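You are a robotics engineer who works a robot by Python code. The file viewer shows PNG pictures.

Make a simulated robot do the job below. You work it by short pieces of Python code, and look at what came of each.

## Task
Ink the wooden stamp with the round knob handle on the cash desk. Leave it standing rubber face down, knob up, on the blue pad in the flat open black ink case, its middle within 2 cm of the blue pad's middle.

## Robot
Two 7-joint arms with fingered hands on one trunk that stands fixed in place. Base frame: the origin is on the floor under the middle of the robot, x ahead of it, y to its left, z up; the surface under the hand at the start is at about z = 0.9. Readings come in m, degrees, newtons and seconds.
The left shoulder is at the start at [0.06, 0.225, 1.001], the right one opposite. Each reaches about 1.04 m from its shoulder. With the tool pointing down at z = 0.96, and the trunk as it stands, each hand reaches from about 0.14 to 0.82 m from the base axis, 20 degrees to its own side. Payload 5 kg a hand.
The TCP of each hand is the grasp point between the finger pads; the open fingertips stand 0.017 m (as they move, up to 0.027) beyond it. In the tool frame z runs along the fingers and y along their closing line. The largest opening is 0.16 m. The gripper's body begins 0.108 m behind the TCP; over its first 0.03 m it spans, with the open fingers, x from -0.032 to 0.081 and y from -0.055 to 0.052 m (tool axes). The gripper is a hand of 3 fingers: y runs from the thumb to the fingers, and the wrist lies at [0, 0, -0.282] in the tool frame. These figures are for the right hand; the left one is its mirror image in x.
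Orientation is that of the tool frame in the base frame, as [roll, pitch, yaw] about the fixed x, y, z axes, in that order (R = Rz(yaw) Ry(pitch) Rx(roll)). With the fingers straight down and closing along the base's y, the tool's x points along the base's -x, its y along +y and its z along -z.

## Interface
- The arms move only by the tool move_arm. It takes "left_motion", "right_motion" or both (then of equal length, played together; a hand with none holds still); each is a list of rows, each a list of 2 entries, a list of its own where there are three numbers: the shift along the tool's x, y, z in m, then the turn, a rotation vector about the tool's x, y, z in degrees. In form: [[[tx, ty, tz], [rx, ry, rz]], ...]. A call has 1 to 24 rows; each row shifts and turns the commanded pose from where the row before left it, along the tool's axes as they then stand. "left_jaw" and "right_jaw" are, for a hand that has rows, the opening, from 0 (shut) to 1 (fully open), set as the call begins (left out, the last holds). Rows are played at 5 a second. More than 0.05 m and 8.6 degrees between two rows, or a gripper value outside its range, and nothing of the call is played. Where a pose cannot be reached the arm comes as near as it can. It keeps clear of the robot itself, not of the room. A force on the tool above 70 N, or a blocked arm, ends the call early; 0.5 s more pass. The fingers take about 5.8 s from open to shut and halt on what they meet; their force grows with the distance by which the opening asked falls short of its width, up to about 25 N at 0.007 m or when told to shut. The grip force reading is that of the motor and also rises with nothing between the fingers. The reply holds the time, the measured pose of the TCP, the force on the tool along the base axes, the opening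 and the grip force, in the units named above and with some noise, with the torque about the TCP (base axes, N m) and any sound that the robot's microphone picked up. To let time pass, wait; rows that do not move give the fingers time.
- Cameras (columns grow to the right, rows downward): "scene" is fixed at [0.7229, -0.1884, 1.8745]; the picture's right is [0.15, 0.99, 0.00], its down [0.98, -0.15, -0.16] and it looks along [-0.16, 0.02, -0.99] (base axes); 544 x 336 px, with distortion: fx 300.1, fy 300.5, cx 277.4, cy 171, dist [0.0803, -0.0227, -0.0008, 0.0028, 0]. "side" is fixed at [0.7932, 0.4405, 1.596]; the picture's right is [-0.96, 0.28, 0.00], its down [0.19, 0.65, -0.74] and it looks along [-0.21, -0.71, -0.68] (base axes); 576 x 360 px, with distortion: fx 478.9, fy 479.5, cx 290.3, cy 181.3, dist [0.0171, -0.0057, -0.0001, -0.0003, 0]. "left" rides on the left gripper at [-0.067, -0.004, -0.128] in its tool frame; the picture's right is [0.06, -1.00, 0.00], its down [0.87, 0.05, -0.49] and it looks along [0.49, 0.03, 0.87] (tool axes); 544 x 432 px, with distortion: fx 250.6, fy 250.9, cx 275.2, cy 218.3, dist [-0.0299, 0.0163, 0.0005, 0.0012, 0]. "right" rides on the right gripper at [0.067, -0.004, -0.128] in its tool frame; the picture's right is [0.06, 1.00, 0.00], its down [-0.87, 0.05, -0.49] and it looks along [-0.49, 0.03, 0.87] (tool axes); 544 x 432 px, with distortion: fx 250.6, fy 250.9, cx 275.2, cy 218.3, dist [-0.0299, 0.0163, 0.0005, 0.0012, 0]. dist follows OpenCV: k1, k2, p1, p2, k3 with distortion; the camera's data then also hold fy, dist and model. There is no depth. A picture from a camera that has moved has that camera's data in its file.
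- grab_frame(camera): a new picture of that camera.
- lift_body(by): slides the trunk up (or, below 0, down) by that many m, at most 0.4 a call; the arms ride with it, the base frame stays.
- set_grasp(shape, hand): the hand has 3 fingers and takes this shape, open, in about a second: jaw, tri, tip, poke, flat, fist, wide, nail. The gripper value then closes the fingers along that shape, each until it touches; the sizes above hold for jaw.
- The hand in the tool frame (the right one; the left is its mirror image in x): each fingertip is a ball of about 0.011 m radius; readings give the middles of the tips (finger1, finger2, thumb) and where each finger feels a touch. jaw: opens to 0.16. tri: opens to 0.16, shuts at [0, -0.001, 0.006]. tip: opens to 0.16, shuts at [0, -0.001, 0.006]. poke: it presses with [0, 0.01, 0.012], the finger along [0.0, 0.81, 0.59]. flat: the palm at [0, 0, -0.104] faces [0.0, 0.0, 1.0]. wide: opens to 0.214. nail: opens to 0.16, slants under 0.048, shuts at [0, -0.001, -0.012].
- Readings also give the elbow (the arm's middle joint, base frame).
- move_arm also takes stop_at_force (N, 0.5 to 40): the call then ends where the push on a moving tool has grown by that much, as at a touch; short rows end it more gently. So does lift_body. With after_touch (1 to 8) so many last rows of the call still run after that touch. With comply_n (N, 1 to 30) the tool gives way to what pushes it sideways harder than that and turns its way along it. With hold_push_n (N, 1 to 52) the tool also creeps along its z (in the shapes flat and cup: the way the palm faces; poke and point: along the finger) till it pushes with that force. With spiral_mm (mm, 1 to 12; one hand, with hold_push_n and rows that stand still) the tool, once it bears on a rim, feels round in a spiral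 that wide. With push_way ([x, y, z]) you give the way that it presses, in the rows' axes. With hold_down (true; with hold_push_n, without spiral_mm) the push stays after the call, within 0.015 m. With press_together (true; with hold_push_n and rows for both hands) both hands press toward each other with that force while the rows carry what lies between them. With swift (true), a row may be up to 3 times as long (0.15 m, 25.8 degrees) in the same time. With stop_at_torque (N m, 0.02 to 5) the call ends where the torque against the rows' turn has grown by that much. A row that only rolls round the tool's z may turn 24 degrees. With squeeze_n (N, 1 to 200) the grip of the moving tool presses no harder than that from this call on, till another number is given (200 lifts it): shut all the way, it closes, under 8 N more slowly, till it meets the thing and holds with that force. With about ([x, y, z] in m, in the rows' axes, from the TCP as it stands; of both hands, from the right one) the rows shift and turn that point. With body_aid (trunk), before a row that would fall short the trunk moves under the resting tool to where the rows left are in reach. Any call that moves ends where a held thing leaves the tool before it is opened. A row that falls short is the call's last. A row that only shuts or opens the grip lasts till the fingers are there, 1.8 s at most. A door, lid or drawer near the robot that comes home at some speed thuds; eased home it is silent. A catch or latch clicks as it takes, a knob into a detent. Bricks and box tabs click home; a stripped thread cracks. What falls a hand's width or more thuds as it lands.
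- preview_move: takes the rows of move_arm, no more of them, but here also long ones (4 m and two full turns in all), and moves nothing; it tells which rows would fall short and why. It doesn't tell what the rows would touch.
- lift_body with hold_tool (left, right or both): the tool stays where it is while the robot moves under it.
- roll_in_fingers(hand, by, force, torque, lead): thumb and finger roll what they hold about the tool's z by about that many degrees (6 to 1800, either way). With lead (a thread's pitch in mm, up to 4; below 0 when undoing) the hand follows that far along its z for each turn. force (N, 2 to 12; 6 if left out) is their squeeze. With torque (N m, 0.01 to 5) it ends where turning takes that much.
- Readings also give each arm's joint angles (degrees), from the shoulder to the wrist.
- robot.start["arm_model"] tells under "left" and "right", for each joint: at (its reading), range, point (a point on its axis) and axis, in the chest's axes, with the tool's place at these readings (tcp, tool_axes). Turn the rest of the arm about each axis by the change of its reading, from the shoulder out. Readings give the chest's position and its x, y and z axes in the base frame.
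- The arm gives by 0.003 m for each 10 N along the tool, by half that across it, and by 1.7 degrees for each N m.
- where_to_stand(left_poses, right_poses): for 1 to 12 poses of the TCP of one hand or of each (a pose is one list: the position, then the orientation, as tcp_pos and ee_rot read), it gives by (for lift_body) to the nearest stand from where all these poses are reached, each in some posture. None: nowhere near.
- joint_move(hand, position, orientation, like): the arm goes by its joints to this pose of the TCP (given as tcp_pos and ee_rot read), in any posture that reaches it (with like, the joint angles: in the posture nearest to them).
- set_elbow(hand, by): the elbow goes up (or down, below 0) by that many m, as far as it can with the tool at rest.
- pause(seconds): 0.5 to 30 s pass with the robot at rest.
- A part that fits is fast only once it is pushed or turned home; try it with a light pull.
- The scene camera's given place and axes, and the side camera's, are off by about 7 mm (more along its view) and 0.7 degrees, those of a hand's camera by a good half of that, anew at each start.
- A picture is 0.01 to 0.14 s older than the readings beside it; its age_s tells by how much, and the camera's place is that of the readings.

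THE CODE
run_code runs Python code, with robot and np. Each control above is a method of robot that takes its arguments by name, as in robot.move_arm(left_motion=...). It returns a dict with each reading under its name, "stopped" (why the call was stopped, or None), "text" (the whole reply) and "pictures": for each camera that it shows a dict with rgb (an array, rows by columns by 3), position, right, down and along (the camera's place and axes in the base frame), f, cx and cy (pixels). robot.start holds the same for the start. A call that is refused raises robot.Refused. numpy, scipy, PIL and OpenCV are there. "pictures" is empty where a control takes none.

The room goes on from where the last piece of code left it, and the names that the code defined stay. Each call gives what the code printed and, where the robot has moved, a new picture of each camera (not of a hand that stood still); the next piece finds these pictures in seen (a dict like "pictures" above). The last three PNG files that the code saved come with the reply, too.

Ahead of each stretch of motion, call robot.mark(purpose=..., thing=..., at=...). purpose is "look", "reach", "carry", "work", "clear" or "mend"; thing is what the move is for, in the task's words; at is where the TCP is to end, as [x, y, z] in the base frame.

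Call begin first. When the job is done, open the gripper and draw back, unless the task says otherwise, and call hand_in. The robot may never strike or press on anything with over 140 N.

Request:
begin()

```text
The code runs in /workdir/runs/start0.
t: 0.0
left_tcp_pos: [0.5269, 0.0671, 1.1234]
left_ee_rot: [180.0, 0.0, -180.0]
left_ft_force: [-0.2, 0.0, 0.9]
left_ft_torque: [-0.04, 0.03, -0.04]
left_opening: 0.1598
left_grasp_force: 0.1
left_shape: jaw
left_fingertips: [[-0.0142, 0.0913, 0.0056], [0.015, 0.0904, 0.0065], [-0.0003, -0.092, 0.0051]]
left_joint angles: [-35.1, 23.2, -5.3, 77.6, -50.2, 108.9, 86.5]
left_elbow: [0.2201, 0.2446, 1.3693]
right_tcp_pos: [0.5335, -0.3751, 1.103]
right_ee_rot: [180.0, 0.0, 179.9]
right_ft_force: [-0.3, 0.0, 0.0]
right_ft_torque: [0.01, -0.01, -0.01]
right_opening: 0.1601
right_grasp_force: 0.2
right_shape: jaw
right_fingertips: [[0.0144, 0.0901, 0.0069], [-0.0151, 0.0897, 0.0062], [-0.0002, -0.0918, 0.0052]]
right_joint angles: [-1.4, 11.7, -3.2, 80.1, -53.2, 106.4, -124.7]
right_elbow: [0.1803, -0.3561, 1.3642]
trunk travel left (down, up): [-0.389, 0.201]
chest position: [0.0001, 0.0008, 0.9998]
chest axes: [[1.0, -0.0004, -0.0001], [0.0004, 1.0, 0.0001], [0.0001, -0.0001, 1.0]]
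at 0 s; pictures: scene, right, left, side
```

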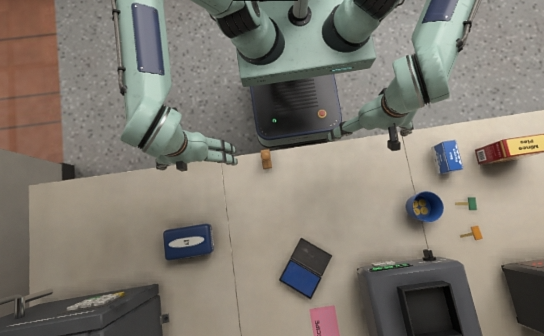

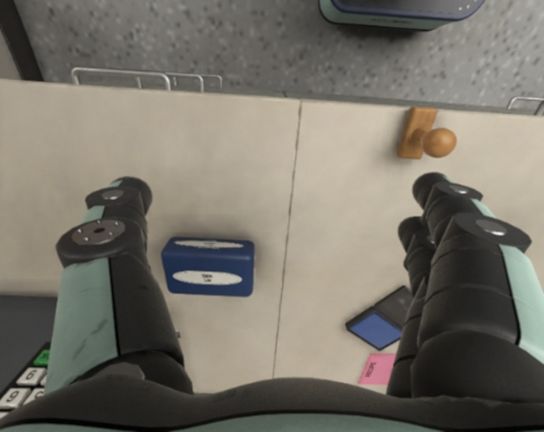

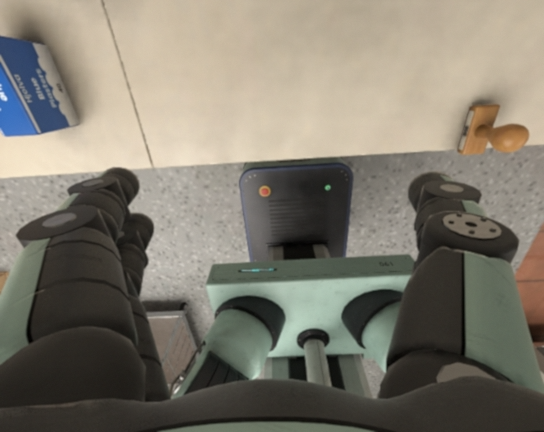

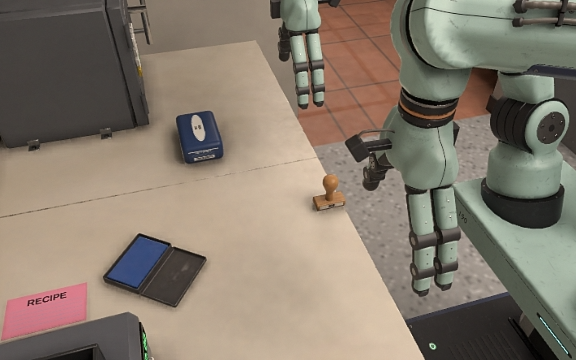

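```python
import cv2
from PIL import Image
S=robot.start
print(S.keys())
P=S['pictures']
for k,p in P.items():
    print(k,{a:(b if a!='rgb' else b.shape) for a,b in p.items()})
def crop(p,box,name,s=6):
    im=Image.fromarray(p['rgb']).crop(box)
    im=im.resize((im.width*s,im.height*s),Image.BICUBIC); im.save(name)
crop(P['side'],(290,155,380,230),'a.png',10)
crop(P['side'],(90,220,220,320),'b.png',8)
crop(P['scene'],(230,130,360,320),'c.png',6)
print(S['arm_model'])
```

```text
dict_keys(['stopped', 'text', 't', 'left_tcp_pos', 'left_ee_rot', 'left_ft_force', 'left_ft_torque', 'left_opening', 'left_grasp_force', 'left_shape', 'left_fingertips', 'left_joint angles', 'left_elbow', 'right_tcp_pos', 'right_ee_rot', 'right_ft_force', 'right_ft_torque', 'right_opening', 'right_grasp_force', 'right_shape', 'right_fingertips', 'right_joint angles', 'right_elbow', 'trunk travel left (down, up)', 'chest position', 'chest axes', 'pictures', 'arm_model'])
scene {'position': array([ 0.7229, -0.1884,  1.8745]), 'right': array([0.1479, 0.989 , 0.    ]), 'down': array([ 0.9763, -0.146 , -0.1596]), 'along': array([-0.1579,  0.0236, -0.9872]), 'f': 300.1, 'cx': 277.4, 'cy': 171.0, 'fy': 300.5, 'dist': array([ 0.0803, -0.0227, -0.0008,  0.0028,  0.    ]), 'model': 'radial', 'age_s': 0.07, 'rgb': (336, 544, 3)}
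right {'position': array([ 0.466 , -0.3796,  1.2307]), 'right': array([-6.040e-02,  9.982e-01, -4.000e-04]), 'down': array([0.8687, 0.0527, 0.4926]), 'along': array([ 0.4917,  0.0294, -0.8702]), 'f': 250.6, 'cx': 275.2, 'cy': 218.3, 'fy': 250.9, 'dist': array([-0.0299,  0.0163,  0.0005,  0.0012,  0.    ]), 'model': 'radial', 'age_s': 0.027, 'rgb': (432, 544, 3)}
left {'position': array([0.5963, 0.0638, 1.2521]), 'right': array([-6.21e-02, -9.98e-01, -5.00e-04]), 'down': array([-0.8696,  0.0539,  0.4908]), 'along': array([-0.4899,  0.0308, -0.8713]), 'f': 250.6, 'cx': 275.2, 'cy': 218.3, 'fy': 250.9, 'dist': array([-0.0299,  0.0163,  0.0005,  0.0012,  0.    ]), 'model': 'radial', 'age_s': 0.033, 'rgb': (432, 544, 3)}
side {'position': array([0.7932, 0.4405, 1.596 ]), 'right': array([-0.9591,  0.283 ,  0.    ]), 'down': array([ 0.191 ,  0.6474, -0.7378]), 'along': array([-0.2088, -0.7076, -0.675 ]), 'f': 478.9, 'cx': 290.3, 'cy': 181.3, 'fy': 479.5, 'dist': array([ 0.0171, -0.0057, -0.0001, -0.0003,  0.    ]), 'model': 'radial', 'age_s': 0.092, 'rgb': (360, 576, 3)}
{'left': {'at': [-35.08, 23.18, -5.3, 77.59, -50.17, 108.87, 86.51], 'range': [[-129.0, 129.0], [-84.0, 118.0], [-147.0, 147.0], [2.0, 147.0], [-164.0, 164.0], [-164.0, 164.0], [-172.0, 172.0]], 'point': [[0.0599, 0.1663, -0.1604], [0.0599, 0.2249, 0.0001], [0.0987, 0.2373, 0.1135], [0.2205, 0.2445, 0.3698], [0.3225, 0.194, 0.4066], [0.5273, 0.0684, 0.405], [0.5274, 0.0684, 0.335]], 'axis': [[-0.0001, 0.343, 0.9394], [0.5747, 0.7687, -0.2806], [-0.3221, -0.1028, -0.9411], [0.5027, 0.8238, -0.262], [-0.8527, 0.5224, 0.0065], [-0.0531, 0.8646, 0.4997], [-0.001, 0.0005, 1.0]], 'slides': [False, False, False, False, False, False, False], 'tcp': [0.5276, 0.0683, 0.1233], 'tool_axes': [[-1.0, 0.0001, -0.001], [0.0001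, 1.0, -0.0005], [0.001, -0.0005, -1.0]]}, 'right': {'at': [-1.45, 11.68, -3.19, 80.07, -53.17, 106.4, -124.74], 'range': [[-129.0, 129.0], [-84.0, 118.0], [-147.0, 147.0], [2.0, 147.0], [-164.0, 164.0], [-164.0, 164.0], [-172.0, 172.0]], 'point': [[0.0599, -0.1662, -0.1603], [0.0599, -0.2248, 0.0001], [0.0843, -0.2646, 0.1112], [0.1793, -0.3561, 0.3625], [0.2934, -0.371, 0.3949], [0.5335, -0.3752, 0.3856], [0.5335, -0.3752, 0.3156]], 'axis': [[0.0001, 0.3428, -0.9394], [-0.0253, 0.9391, 0.3427], [0.2023, -0.3309, 0.9217], [0.0292, 0.9428, 0.3321], [0.9991, -0.0174, -0.0384], [0.4938, 0.7114, -0.5001], [0.0001, 0.0, -1.0]], 'slides': [False, False, False, False, False, False, False], 'tcp': [0.5335, -0.3752, 0.1039], 'tool_axes': [[-1.0, 0.0004, -0.0001], [0.0004, 1.0, 0.0], [0.0001, 0.0, -1.0]]}}
at 0 s; pictures: a.png, b.png, c.png
```

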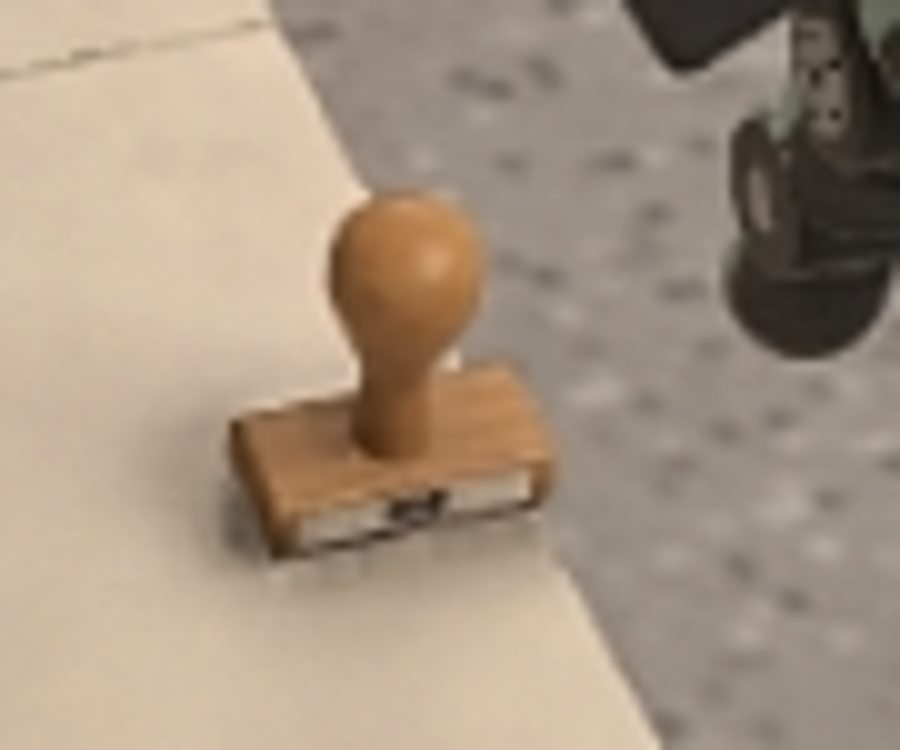

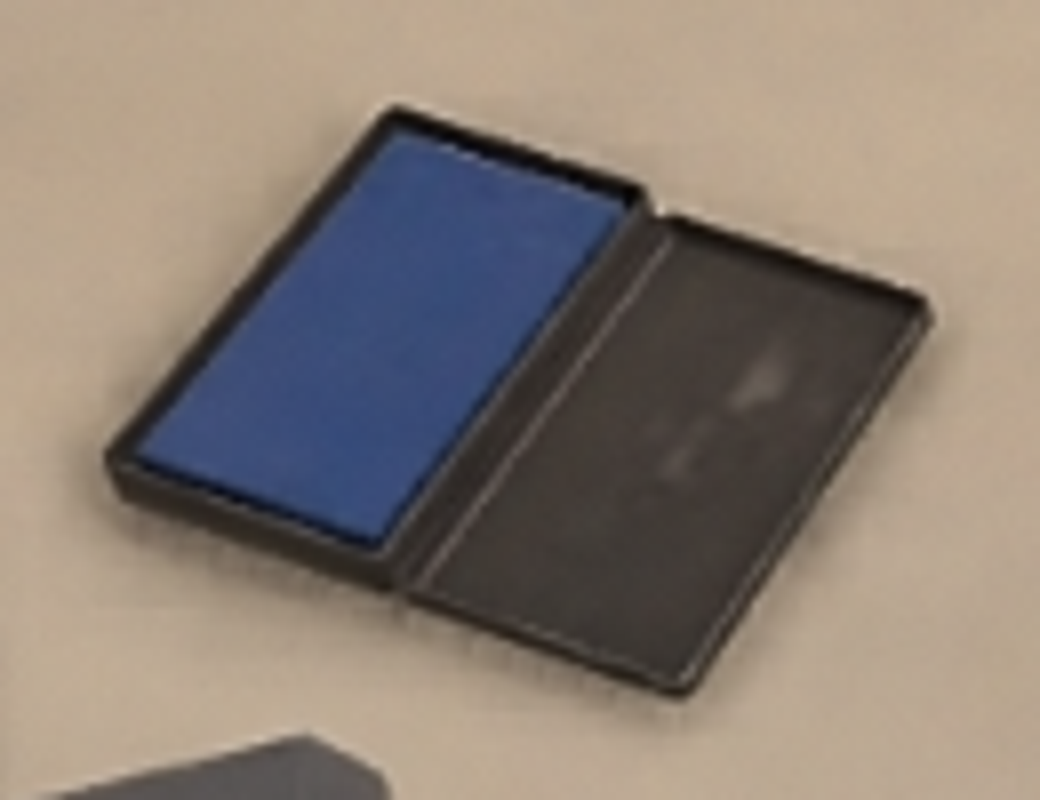

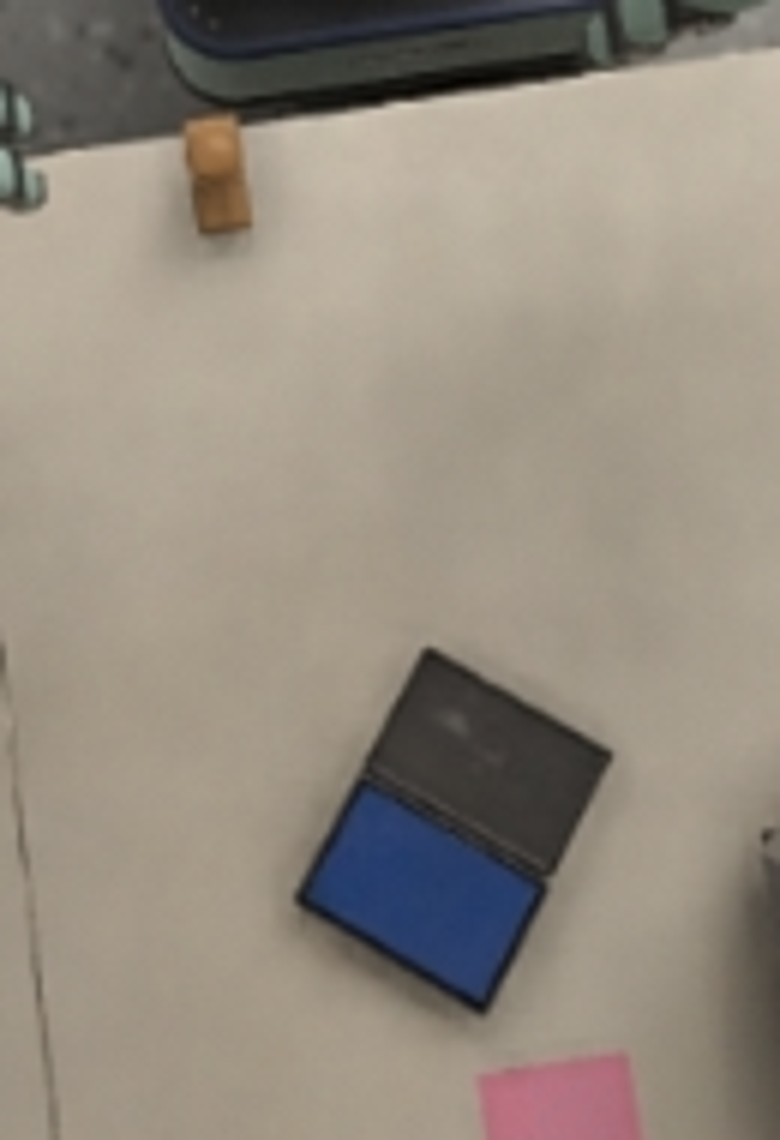

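```python
crop(P['right'],(385,95,475,175),'a.png',10)
crop(P['left'],(445,90,540,170),'b.png',10)
crop(P['right'],(335,280,425,360),'c.png',10)
```

```text
at 0 s; pictures: a.png, b.png, c.png
```

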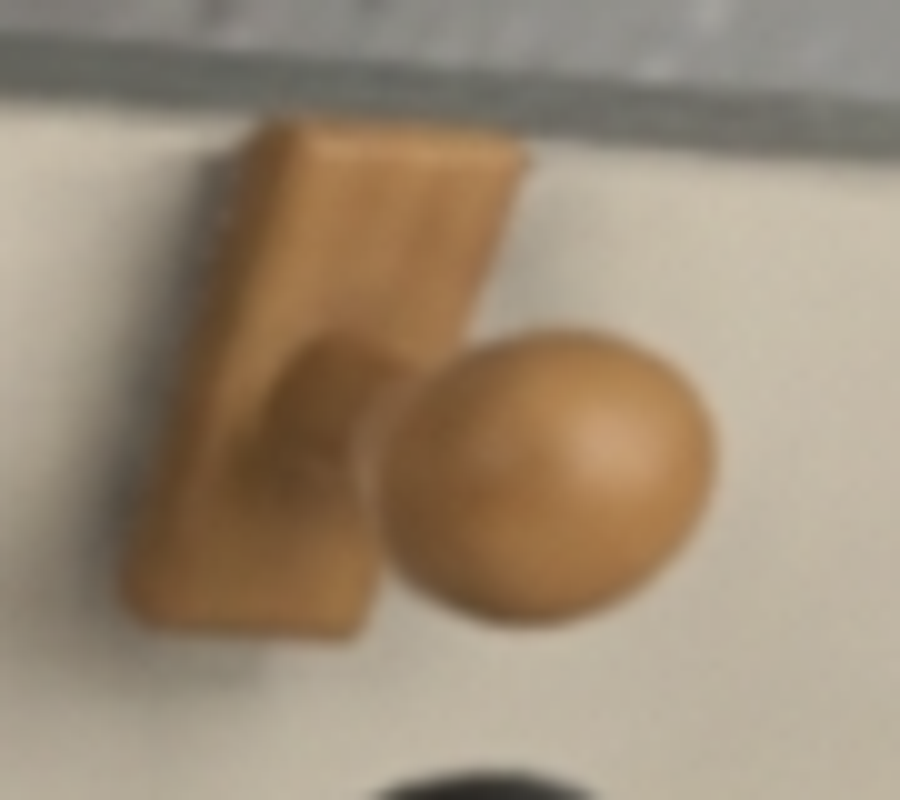

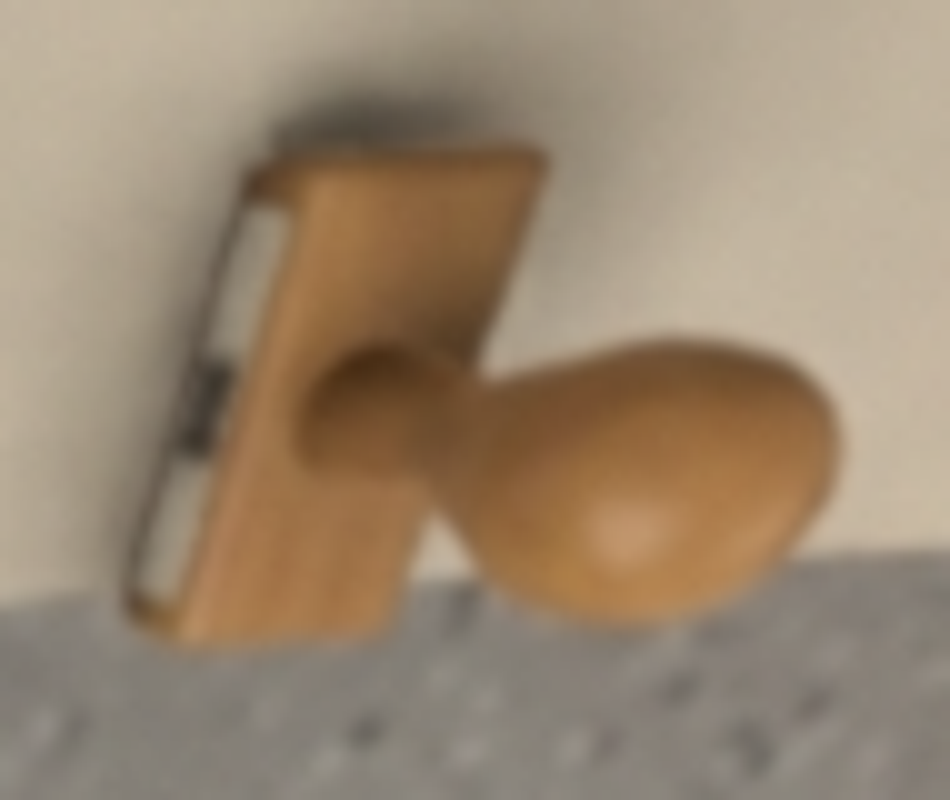

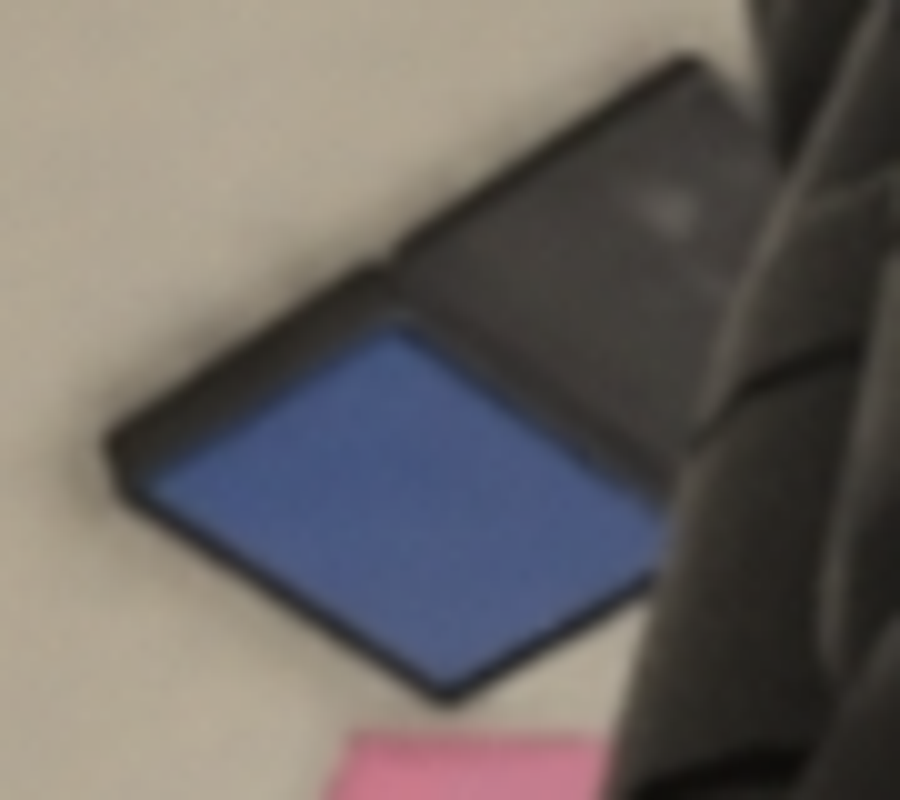

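```python
def ray(p,uv):
    K=np.array([[p['f'],0,p['cx']],[0,p['fy'],p['cy']],[0,0,1]])
    n=cv2.undistortPoints(np.array([[uv]],float),K,np.array(p['dist']))[0,0]
    d=n[0]*p['right']+n[1]*p['down']+p['along']
    return np.array(p['position']),d/np.linalg.norm(d)
def proj(p,X):
    X=np.atleast_2d(X)-p['position']
    c=np.stack([X@p['right'],X@p['down'],X@p['along']],1)
    K=np.array([[p['f'],0,p['cx']],[0,p['fy'],p['cy']],[0,0,1]])
    return cv2.projectPoints(c,np.zeros(3),np.zeros(3),K,np.array(p['dist']))[0][:,0]
def tri(obs):
    A=np.zeros((3,3));b=np.zeros(3)
    rs=[ray(p,uv) for p,uv in obs]
    for o,d in rs:
        M=np.eye(3)-np.outer(d,d);A+=M;b+=M@o
    X=np.linalg.solve(A,b)
    return X.round(4),[round(float(np.linalg.norm(np.cross(X-o,d))),4) for o,d in rs]
def onz(p,uv,z):
    o,d=ray(p,uv);return (o+d*(z-o[2])/d[2]).round(4)
def U(box,s,x,y): return (box[0]+x/s-.5,box[1]+y/s-.5)
sa=lambda x,y:(P['side'],U((290,155),10,x,y))
sb=lambda x,y:(P['side'],U((90,220),8,x,y))
sc=lambda x,y:(P['scene'],U((230,130),6,x,y))
ra=lambda x,y:(P['right'],U((385,95),10,x,y))
la=lambda x,y:(P['left'],U((445,90),10,x,y))
rc=lambda x,y:(P['right'],U((335,280),10,x,y))
obs={'knob':[sa(407,265),sc(213,152),ra(550,475),la(670,480)],
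'b-x-y':[sa(503,365),ra(292,125),la(385,635)],
'b-x+y':[sa(553,455),sc(238,115),ra(525,140),la(185,645)],
'b+x+y':[sa(283,510),sc(251,225),ra(358,638),la(305,180)],
'b+x-y':[sa(238,420),sc(200,232),ra(165,625),la(545,158)],
'p1':[sb(395,128),sc(310,897),rc(140,490)],
'p2':[sb(625,205),sc(370,787),rc(398,322)],
'p3':[sb(378,542),sc(538,888)],
'p4':[sb(135,457),sc(480,1001),rc(447,682)],
'lid1':[sb(930,300),sc(428,648),rc(692,55)],
}
for k,o in obs.items(): print(k,tri(o), tri(o[-2:]) if k[0] in 'kb' else '')
```

```text
knob (array([ 0.5197, -0.2004,  0.9607]), [0.0034, 0.0034, 0.0049, 0.0018]) (array([ 0.518 , -0.2015,  0.9592]), [0.0031, 0.0031])
b-x-y (array([ 0.4893, -0.2165,  0.912 ]), [0.0035, 0.0034, 0.0015]) (array([ 0.4879, -0.2153,  0.9108]), [0.0019, 0.0019])
b-x+y (array([ 0.4903, -0.1859,  0.9136]), [0.0039, 0.005, 0.005, 0.0007]) (array([ 0.4879, -0.1876,  0.9114]), [0.0022, 0.0022])
b+x+y (array([ 0.5496, -0.1857,  0.9128]), [0.0042, 0.0045, 0.0042, 0.0012]) (array([ 0.5475, -0.1858,  0.91  ]), [0.0016, 0.0016])
b+x-y (array([ 0.5498, -0.2129,  0.9139]), [0.0033, 0.0037, 0.0047, 0.0006]) (array([ 0.5478, -0.2129,  0.9121]), [0.0024, 0.0024])
p1 (array([ 0.8968, -0.2073,  0.9096]), [0.0054, 0.0048, 0.0054]) 
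p2 (array([ 0.8476, -0.1684,  0.909 ]), [0.0058, 0.0054, 0.0064]) 
p3 (array([ 0.9083, -0.0893,  0.9193]), [0.002, 0.002]) 
p4 (array([ 0.957 , -0.129 ,  0.9085]), [0.0047, 0.0045, 0.0054]) 
lid1 (array([ 0.7841, -0.1276,  0.901 ]), [0.0058, 0.0058, 0.0065])
at 0 s; pictures: none, as the robot has not moved
```

```python
from scipy.spatial.transform import Rotation as Rot, Slerp
def Rtool(az,tilt):
    R0=np.diag([-1.,1,-1])
    return Rot.from_euler('z',az,degrees=True).as_matrix()@Rot.from_euler('y',-tilt,degrees=True).as_matrix()@R0
def eul(R): return Rot.from_matrix(R).as_euler('xyz',degrees=True)
def Rof(e): return Rot.from_euler('xyz',e,degrees=True).as_matrix()
def torows(p,R,poses):
    rows=[]
    for q,Q in poses:
        rows.append([(R.T@(np.array(q)-p)).tolist(),Rot.from_matrix(R.T@Q).as_rotvec(degrees=True).tolist()])
        p,R=np.array(q),Q
    return rows
print(Rtool(0,40).round(2))
p0=np.array(S['right_tcp_pos']);R0=Rof(S['right_ee_rot'])
K=np.array([0.519,-0.201,0.96]);PD=np.array([0.902,-0.148,0.972])
for tilt in (30,35,40,45):
  for azg in (-26,-15,-5):
    Rg=Rtool(azg,tilt);Rp=Rtool(azg+52,tilt)
    poses=[(K-0.08*Rg[:,2],Rg),(K,Rg),(K+[0,0,.06],Rg),(PD+[0,0,.05],Rp),(PD,Rp),(PD-0.1*Rp[:,2],Rp)]
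    r=robot.preview_move(right_motion=torows(p0,R0,poses))
    print(tilt,azg,r['text'])
crop(P['side'],(260,0,480,310),'a.png',4)
crop(P['scene'],(190,100,420,180),'b.png',5)
crop(P['right'],(60,150,500,280),'c.png',3)
```

```text
[[-0.77  0.    0.64]
 [ 0.    1.    0.  ]
 [-0.64  0.   -0.77]]
30 -26 right hand would fall short: row 4 (row 4: the arm is stretched; short by 0.003 m and 0.0 degrees; another posture of the arm reaches the last pose; with body_aid the robot looks for a place from which the rows are in reach)
right fingertips at the last pose, as now bent (base frame): [[0.809, -0.093, 1.046], [0.832, -0.082, 1.061], [0.9, -0.251, 1.056]]
30 -15 right hand would fall short: row 4 (row 4: the arm is stretched; short by 0.015 m and 2.0 degrees; another posture of the arm reaches the last pose; with body_aid the robot looks for a place from which the rows are in reach)
right fingertips at the last pose, as now bent (base frame): [[0.8, -0.112, 1.046], [0.821, -0.096, 1.061], [0.919, -0.25, 1.056]]
30 -5 right hand would fall short: row 4, 5, 6 (row 4: the arm is stretched; short by 0.029 m and 4.0 degrees; the last pose is in reach with the trunk moved by 0.05 m; with body_aid the robot looks for a place from which the rows are in reach)
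right fingertips at the last pose, as now bent (base frame): [[0.795, -0.13, 1.046], [0.813, -0.111, 1.061], [0.937, -0.245, 1.056]]
35 -26 every row is in reach
right fingertips at the last pose, as now bent (base frame): [[0.803, -0.096, 1.041], [0.825, -0.085, 1.058], [0.893, -0.254, 1.051]]
35 -15 every row is in reach
right fingertips at the last pose, as now bent (base frame): [[0.795, -0.115, 1.041], [0.815, -0.101, 1.058], [0.914, -0.254, 1.051]]
35 -5 right hand would fall short: row 4 (row 4: the arm is stretched; short by 0.013 m and 2.0 degrees; another posture of the arm reaches the last pose; with body_aid the robot looks for a place from which the rows are in reach)
right fingertips at the last pose, as now bent (base frame): [[0.791, -0.134, 1.041], [0.808, -0.116, 1.058], [0.932, -0.25, 1.051]]
40 -26 every row is in reach
right fingertips at the last pose, as now bent (base frame): [[0.798, -0.098, 1.035], [0.819, -0.088, 1.054], [0.887, -0.257, 1.046]]
40 -15 every row is in reach
right fingertips at the last pose, as now bent (base frame): [[0.791, -0.119, 1.035], [0.809, -0.105, 1.054], [0.909, -0.258, 1.046]]
40 -5 every row is in reach
right fingertips at the last pose, as now bent (base frame): [[0.787, -0.138, 1.035], [0.803, -0.122, 1.054], [0.928, -0.255, 1.046]]
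45 -26 every row is in reach
right fingertips at the last pose, as now bent (base frame): [[0.794, -0.1, 1.028], [0.813, -0.091, 1.05], [0.882, -0.26, 1.04]]
45 -15 every row is in reach
right fingertips at the last pose, as now bent (base frame): [[0.787, -0.122, 1.028], [0.803, -0.109, 1.05], [0.904, -0.262, 1.04]]
45 -5 every row is in reach
right fingertips at the last pose, as now bent (base frame): [[0.784, -0.142, 1.028], [0.798, -0.127, 1.05], [0.923, -0.26, 1.04]]
at 0 s; pictures: scene, side, a.png, b.png, c.png
```

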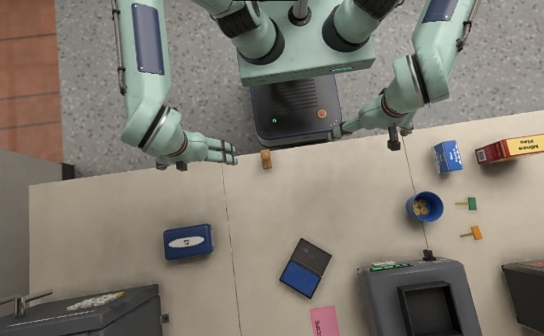

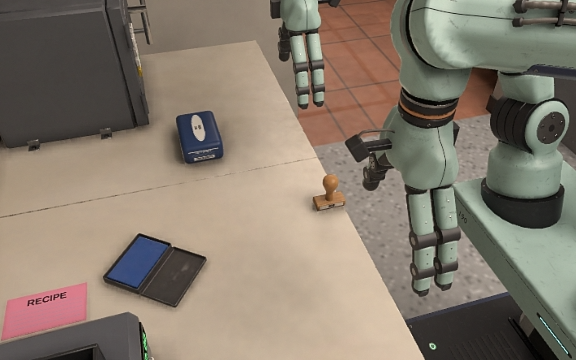

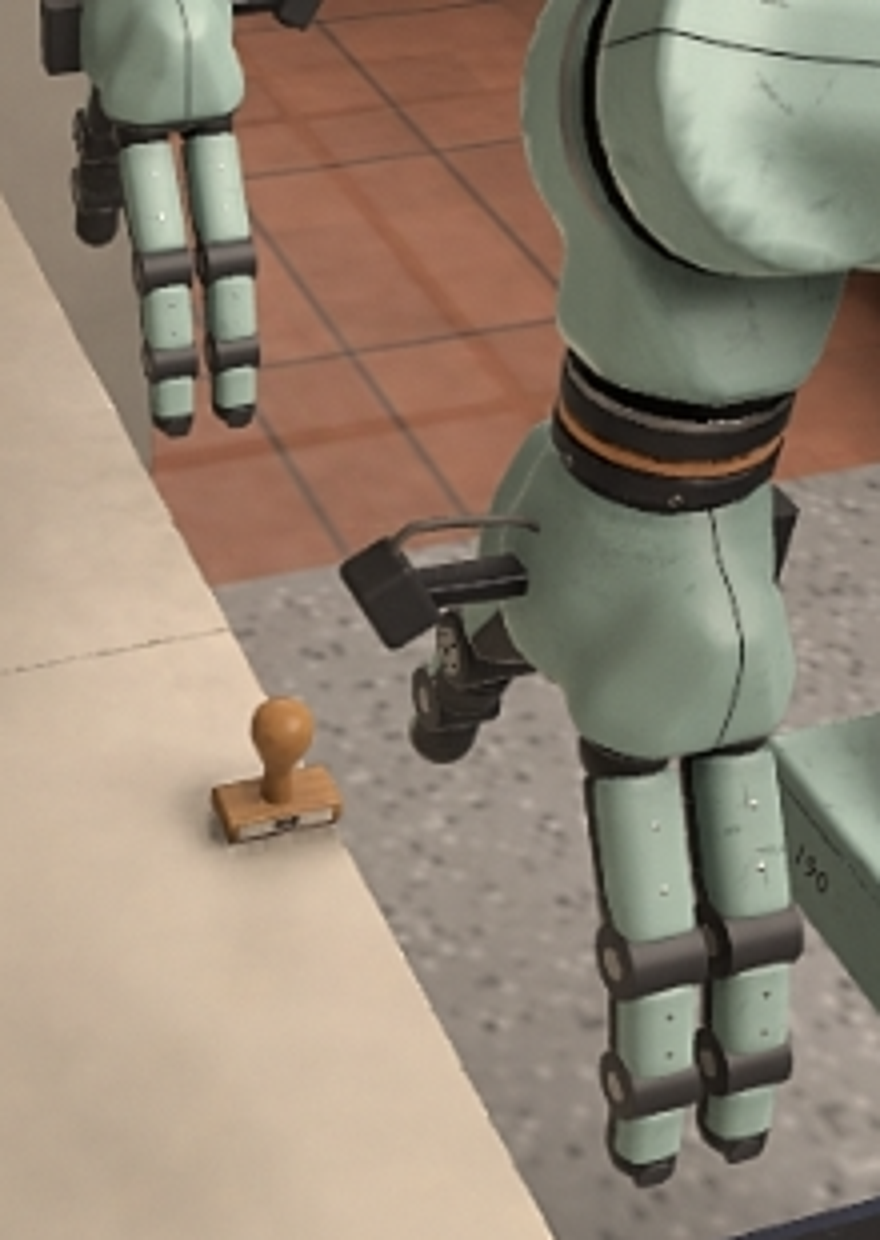

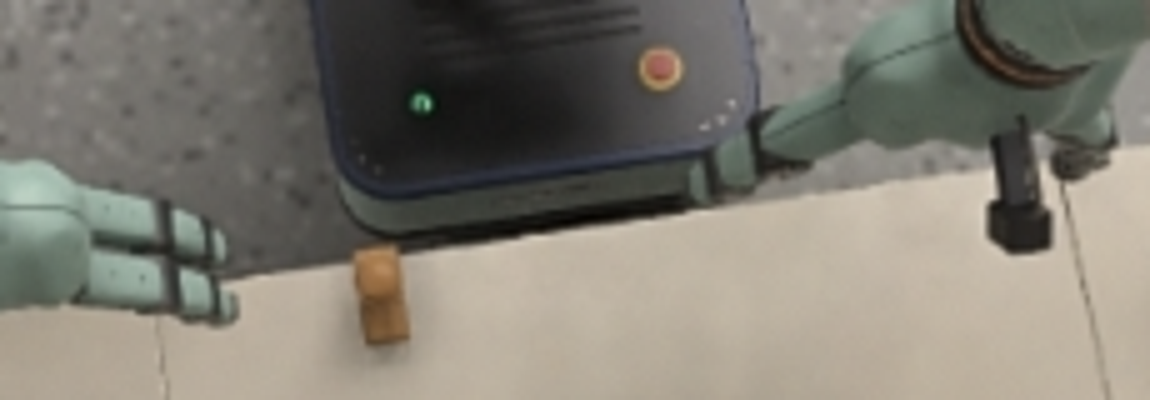

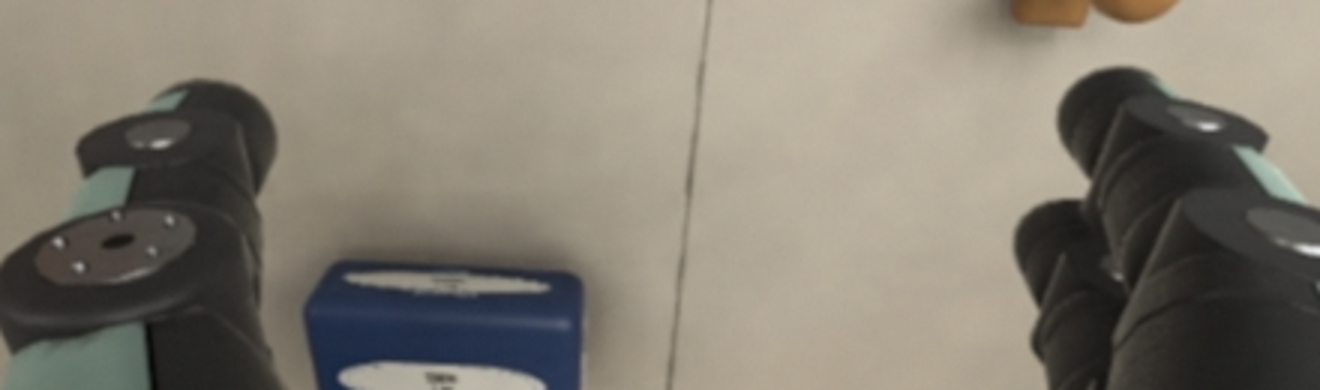

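```python
def tips(r,h='right'):
    return np.array(r[h+'_tcp_pos'])+np.array(r[h+'_fingertips'])@Rof(r[h+'_ee_rot']).T
def sph(p,C,rad):
    d=C-p['position'];L=np.linalg.norm(d);d=d/L
    a=np.cross(d,[.3,.5,.1]);a/=np.linalg.norm(a);b=np.cross(d,a)
    t=np.linspace(0,2*np.pi,50)[:,None]
    return proj(p,C+rad/np.sqrt(1-(rad/L)**2)*(np.cos(t)*a+np.sin(t)*b))
def over(p,box,name,s,spheres=(),polys=()):
    im=Image.fromarray(p['rgb']).crop(box)
    im=np.array(im.resize((im.width*s,im.height*s),Image.BICUBIC))
    for uv in [sph(p,np.array(C),r) for C,r in spheres]+[proj(p,np.array(q)) for q in polys]:
        cv2.polylines(im,[((uv+.5-box[:2])*s).round().astype(np.int32)],True,(255,0,0),1,cv2.LINE_AA)
    Image.fromarray(im).save(name)
sp=[(t,.011) for t in tips(S)]+[(t,.011) for t in tips(S,'left')]+[(K,.015)]
over(P['side'],(260,0,480,310),'a.png',4,sp)
over(P['right'],(60,100,500,280),'c.png',3,sp[:3]+sp[-1:])
over(P['left'],(60,100,544,280),'b.png',3,sp[3:])
```

```text
at 0 s; pictures: a.png, c.png, b.png
```

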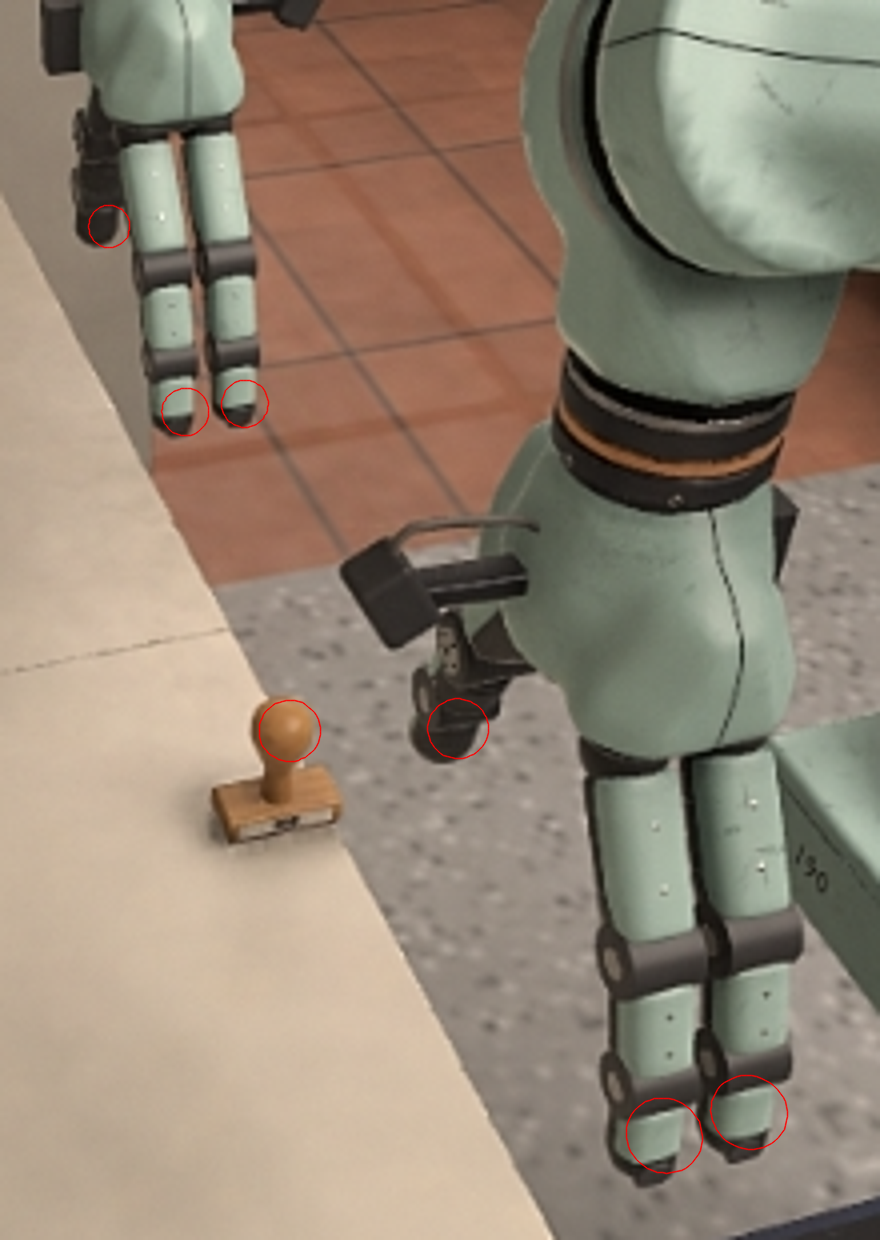

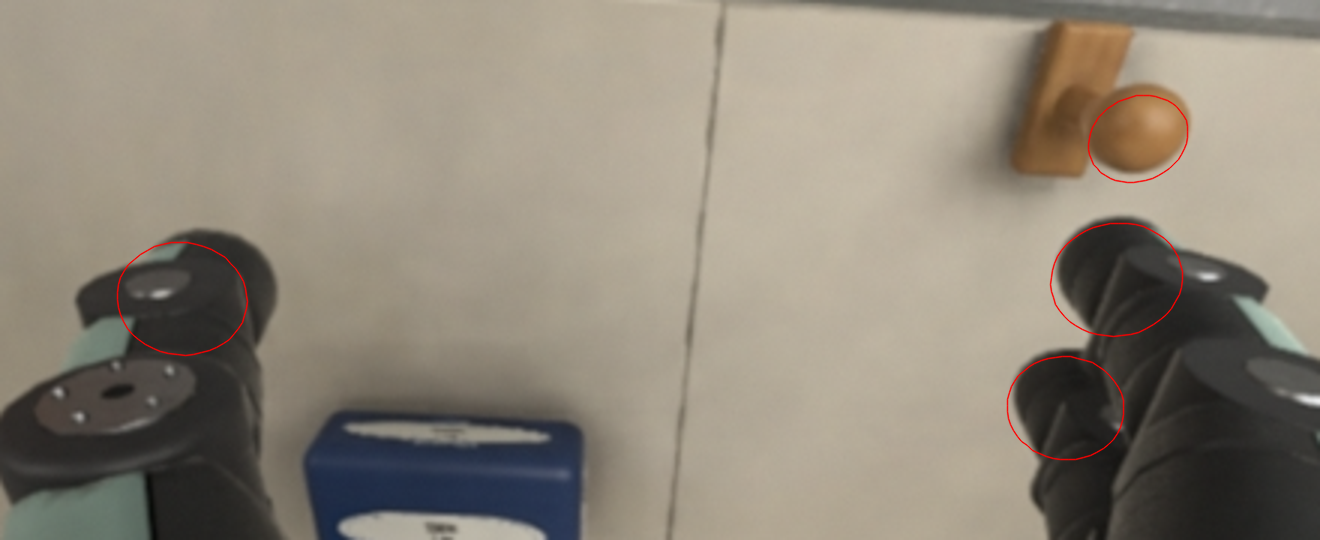

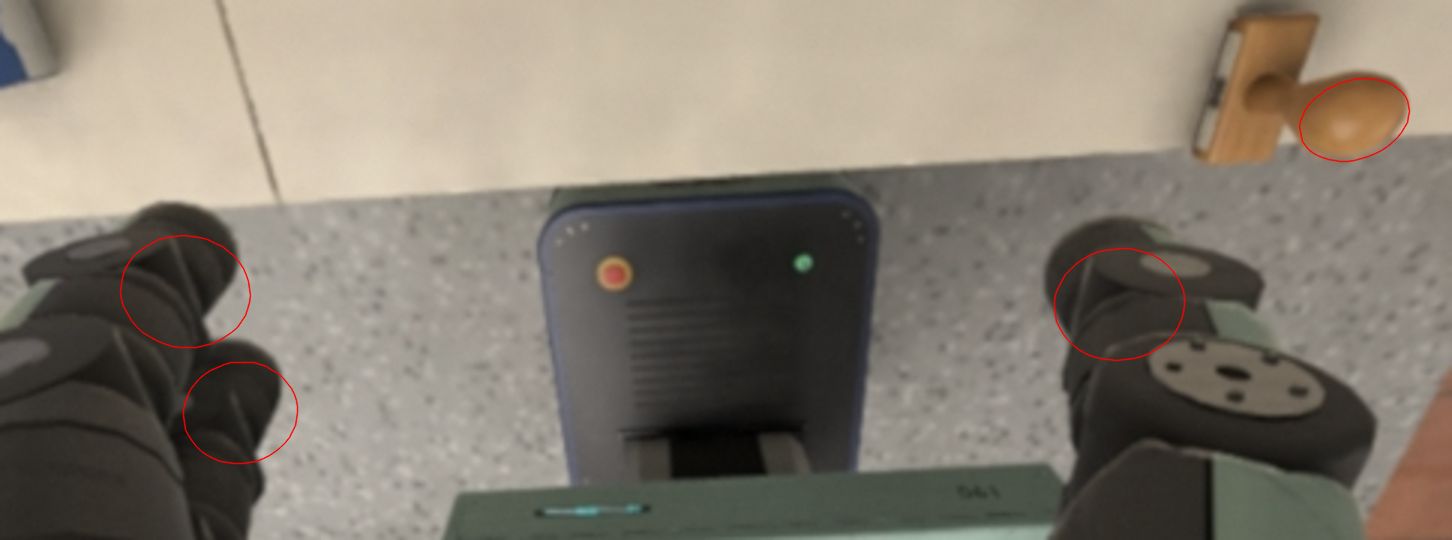

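```python
from scipy.optimize import least_squares
for k in P: P[k]['name']=k
cams=['scene','side','right','left']
def corr(p,c):
    M=np.stack([p['right'],p['down'],p['along']],1)
    M2=M@Rot.from_rotvec(c[3:]).as_matrix()
    q=dict(p);q['position']=p['position']+M@c[:3];q['right'],q['down'],q['along']=M2.T
    return q
tr,tl=tips(S),tips(S,'left')
f=lambda cam,o,s:(lambda x,y:(P[cam],U(o,s,x,y)))
r3=f('right',(60,100),3);l3=f('left',(60,100),3);s4=f('side',(260,0),4);c5=f('scene',(190,100),5)
known=[(tr[2],r3(205,292),2),(tr[0],r3(1124,274),2),(tr[1],r3(1072,401),2),
(tl[0],l3(172,258),2.5),(tl[1],l3(224,390),2.5),(tl[2],l3(1117,278),2.5),
(tr[2],s4(96,224),1),(tr[1],s4(173,412),1),(tr[0],s4(234,404),1),(tl[2],s4(443,731),1),(tl[0],s4(648,1146),1.5),(tl[1],s4(736,1122),1.5),
(tr[0],c5(211,245),1),(tr[1],c5(219,305),1)]
obs['red']=[c5(660,68),l3(614,273)];obs['green']=[c5(421,103),l3(803,263)]
def BA():
    names=list(obs)
    def res(x):
        C={c:x[6*i:6*i+6] for i,c in enumerate(cams)};r=[]
        for c in cams:
            k=1 if c in('scene','side') else .55
            r+=list(C[c][:3]/(np.array([.005,.005,.008])*k))+list(C[c][3:]/(np.radians(.5)*k))
        for X,(p,uv),s in known: r+=list((proj(corr(p,C[p['name']]),X)[0]-uv)/s)
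        for i,n in enumerate(names):
            X=x[24+3*i:27+3*i]
            for p,uv in obs[n]: r+=list((proj(corr(p,C[p['name']]),X)[0]-uv)/(0.6 if p['name'] in('scene','side') else 1.2))
        return np.array(r)
    x0=np.concatenate([np.zeros(24)]+[tri(obs[n])[0] for n in names])
    s=least_squares(res,x0,loss='soft_l1',x_scale=.01)
    C={c:s.x[6*i:6*i+6] for i,c in enumerate(cams)}
    X={n:s.x[24+3*i:27+3*i] for i,n in enumerate(names)}
    print('rms',np.sqrt(np.mean(s.fun**2)))
    for c in C: print(c,(C[c][:3]*1000).round(1),np.degrees(C[c][3:]).round(2))
    for n in X: print(n,X[n].round(4))
    return C,X
C,X=BA()
```

```text
rms 0.45920807357906906
scene [-1.1 -1.2 10.5] [ 0.27 -0.39  0.02]
side [ 2.4 -2.9  3.1] [-0.17  0.22 -0.22]
right [-3.1  1.1 -2.1] [-0.02  0.04 -0.  ]
left [1.2 5.  2. ] [-0.01  0.2  -0.04]
knob [ 0.5156 -0.2033  0.9613]
b-x-y [ 0.486  -0.2173  0.9127]
b-x+y [ 0.486  -0.1892  0.9135]
b+x+y [ 0.5446 -0.1888  0.9132]
b+x-y [ 0.5452 -0.2155  0.9144]
p1 [ 0.8901 -0.2105  0.911 ]
p2 [ 0.8413 -0.1722  0.9107]
p3 [ 0.9012 -0.0958  0.9085]
p4 [ 0.95   -0.1328  0.909 ]
lid1 [ 0.7783 -0.1317  0.9027]
red [0.1574 0.1357 0.2283]
green [ 0.1627 -0.1386  0.2445]
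at 0 s; pictures: none, as the robot has not moved
```

```python
K=X['knob'].copy()
AZ,TILT=-22,35
Rg=Rtool(AZ,TILT)
cmd=[p0.copy(),R0.copy()]
def ease(n):
    t=np.arange(1,n+1)/n
    return t*t*(3-2*t)
def line(q,Q,n,smooth=True):
    p,R=cmd; sl=Slerp([0,1],Rot.from_matrix([R,Q]))
    s=ease(n) if smooth else np.arange(1,n+1)/n
    return [(p+(np.array(q)-p)*u,sl(u).as_matrix()) for u in s]
def go(poses,**kw):
    r=robot.move_arm(right_motion=torows(cmd[0],cmd[1],poses),**kw)
    if r['stopped']: cmd[:]=[np.array(r['right_tcp_pos']),Rof(r['right_ee_rot'])]
    else: cmd[:]=[np.array(poses[-1][0]),poses[-1][1]]
    print('\n'.join(l for l in r['text'].split('\n') if not l.startswith('left')))
    print('cmd',cmd[0].round(4),eul(cmd[1]).round(1))
    return r
G=K-0.004*Rg[:,2]
pre=G-0.07*Rg[:,2]
poses=line(pre,Rg,14)
pv=robot.preview_move(right_motion=torows(*cmd,poses));print(pv['text'])
if 'every row' in pv['text']:
    robot.mark(purpose='reach',thing='wooden stamp with the round knob handle',at=G.tolist())
    r1=go(poses,right_jaw=0.4)
```

```text
every row is in reach
right fingertips at the last pose, as now bent (base frame): [[0.502, -0.101, 1.009], [0.525, -0.11, 1.026], [0.445, -0.274, 1.019]]
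t: 3.3
right_tcp_pos: [0.4755, -0.1869, 1.0237]
right_ee_rot: [179.7, 35.2, 157.9]
right_ft_force: [0.6, -0.2, 0.8]
right_ft_torque: [0.01, 0.0, 0.0]
right_opening: 0.0645
right_grasp_force: 0.1
right_shape: jaw
right_fingertips: [[0.0152, 0.0417, 0.0068], [-0.0149, 0.0424, 0.0057], [-0.0003, -0.0441, 0.0053]]
right_joint angles: [-17.2, -2.1, 16.3, 132.1, -75.5, 63.0, -19.3]
right_elbow: [0.0785, -0.3472, 1.386]
right joints allow a turn about the tool's z of: [190.0, -150.0]
trunk travel left (down, up): [-0.389, 0.201]
chest position: [-0.0001, 0.0008, 0.9998]
chest axes: [[1.0, 0.0, 0.0001], [0.0, 1.0, 0.0001], [-0.0001, -0.0001, 1.0]]
cmd [ 0.4763 -0.1874  1.0219] [180.  35. 158.]
at 3 s; pictures: scene, right, side
```

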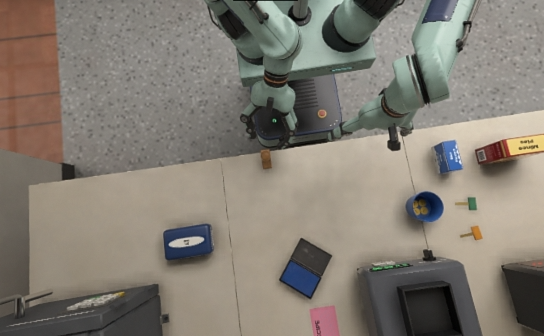

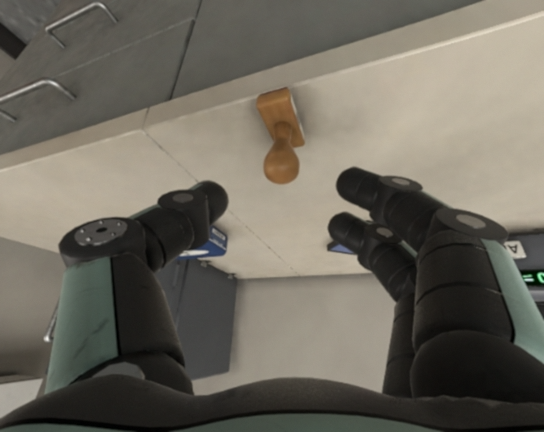

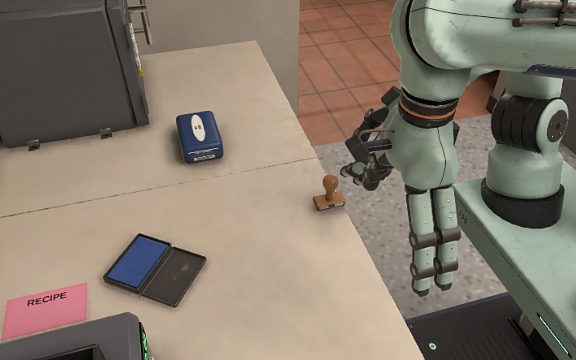

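```python
P1=dict(seen)
for k in P1: P1[k]['name']=k
blk=[X[n] for n in('b-x-y','b-x+y','b+x+y','b+x-y')]
pr=corr(P1['right'],C['right'])
over(pr,(235,75,335,195),'a.png',8,[(K,.015)],[blk])
over(pr,(160,140,420,270),'b.png',5,[(t,.011) for t in tips(r1)])
```

```text
at 3 s; pictures: a.png, b.png
```

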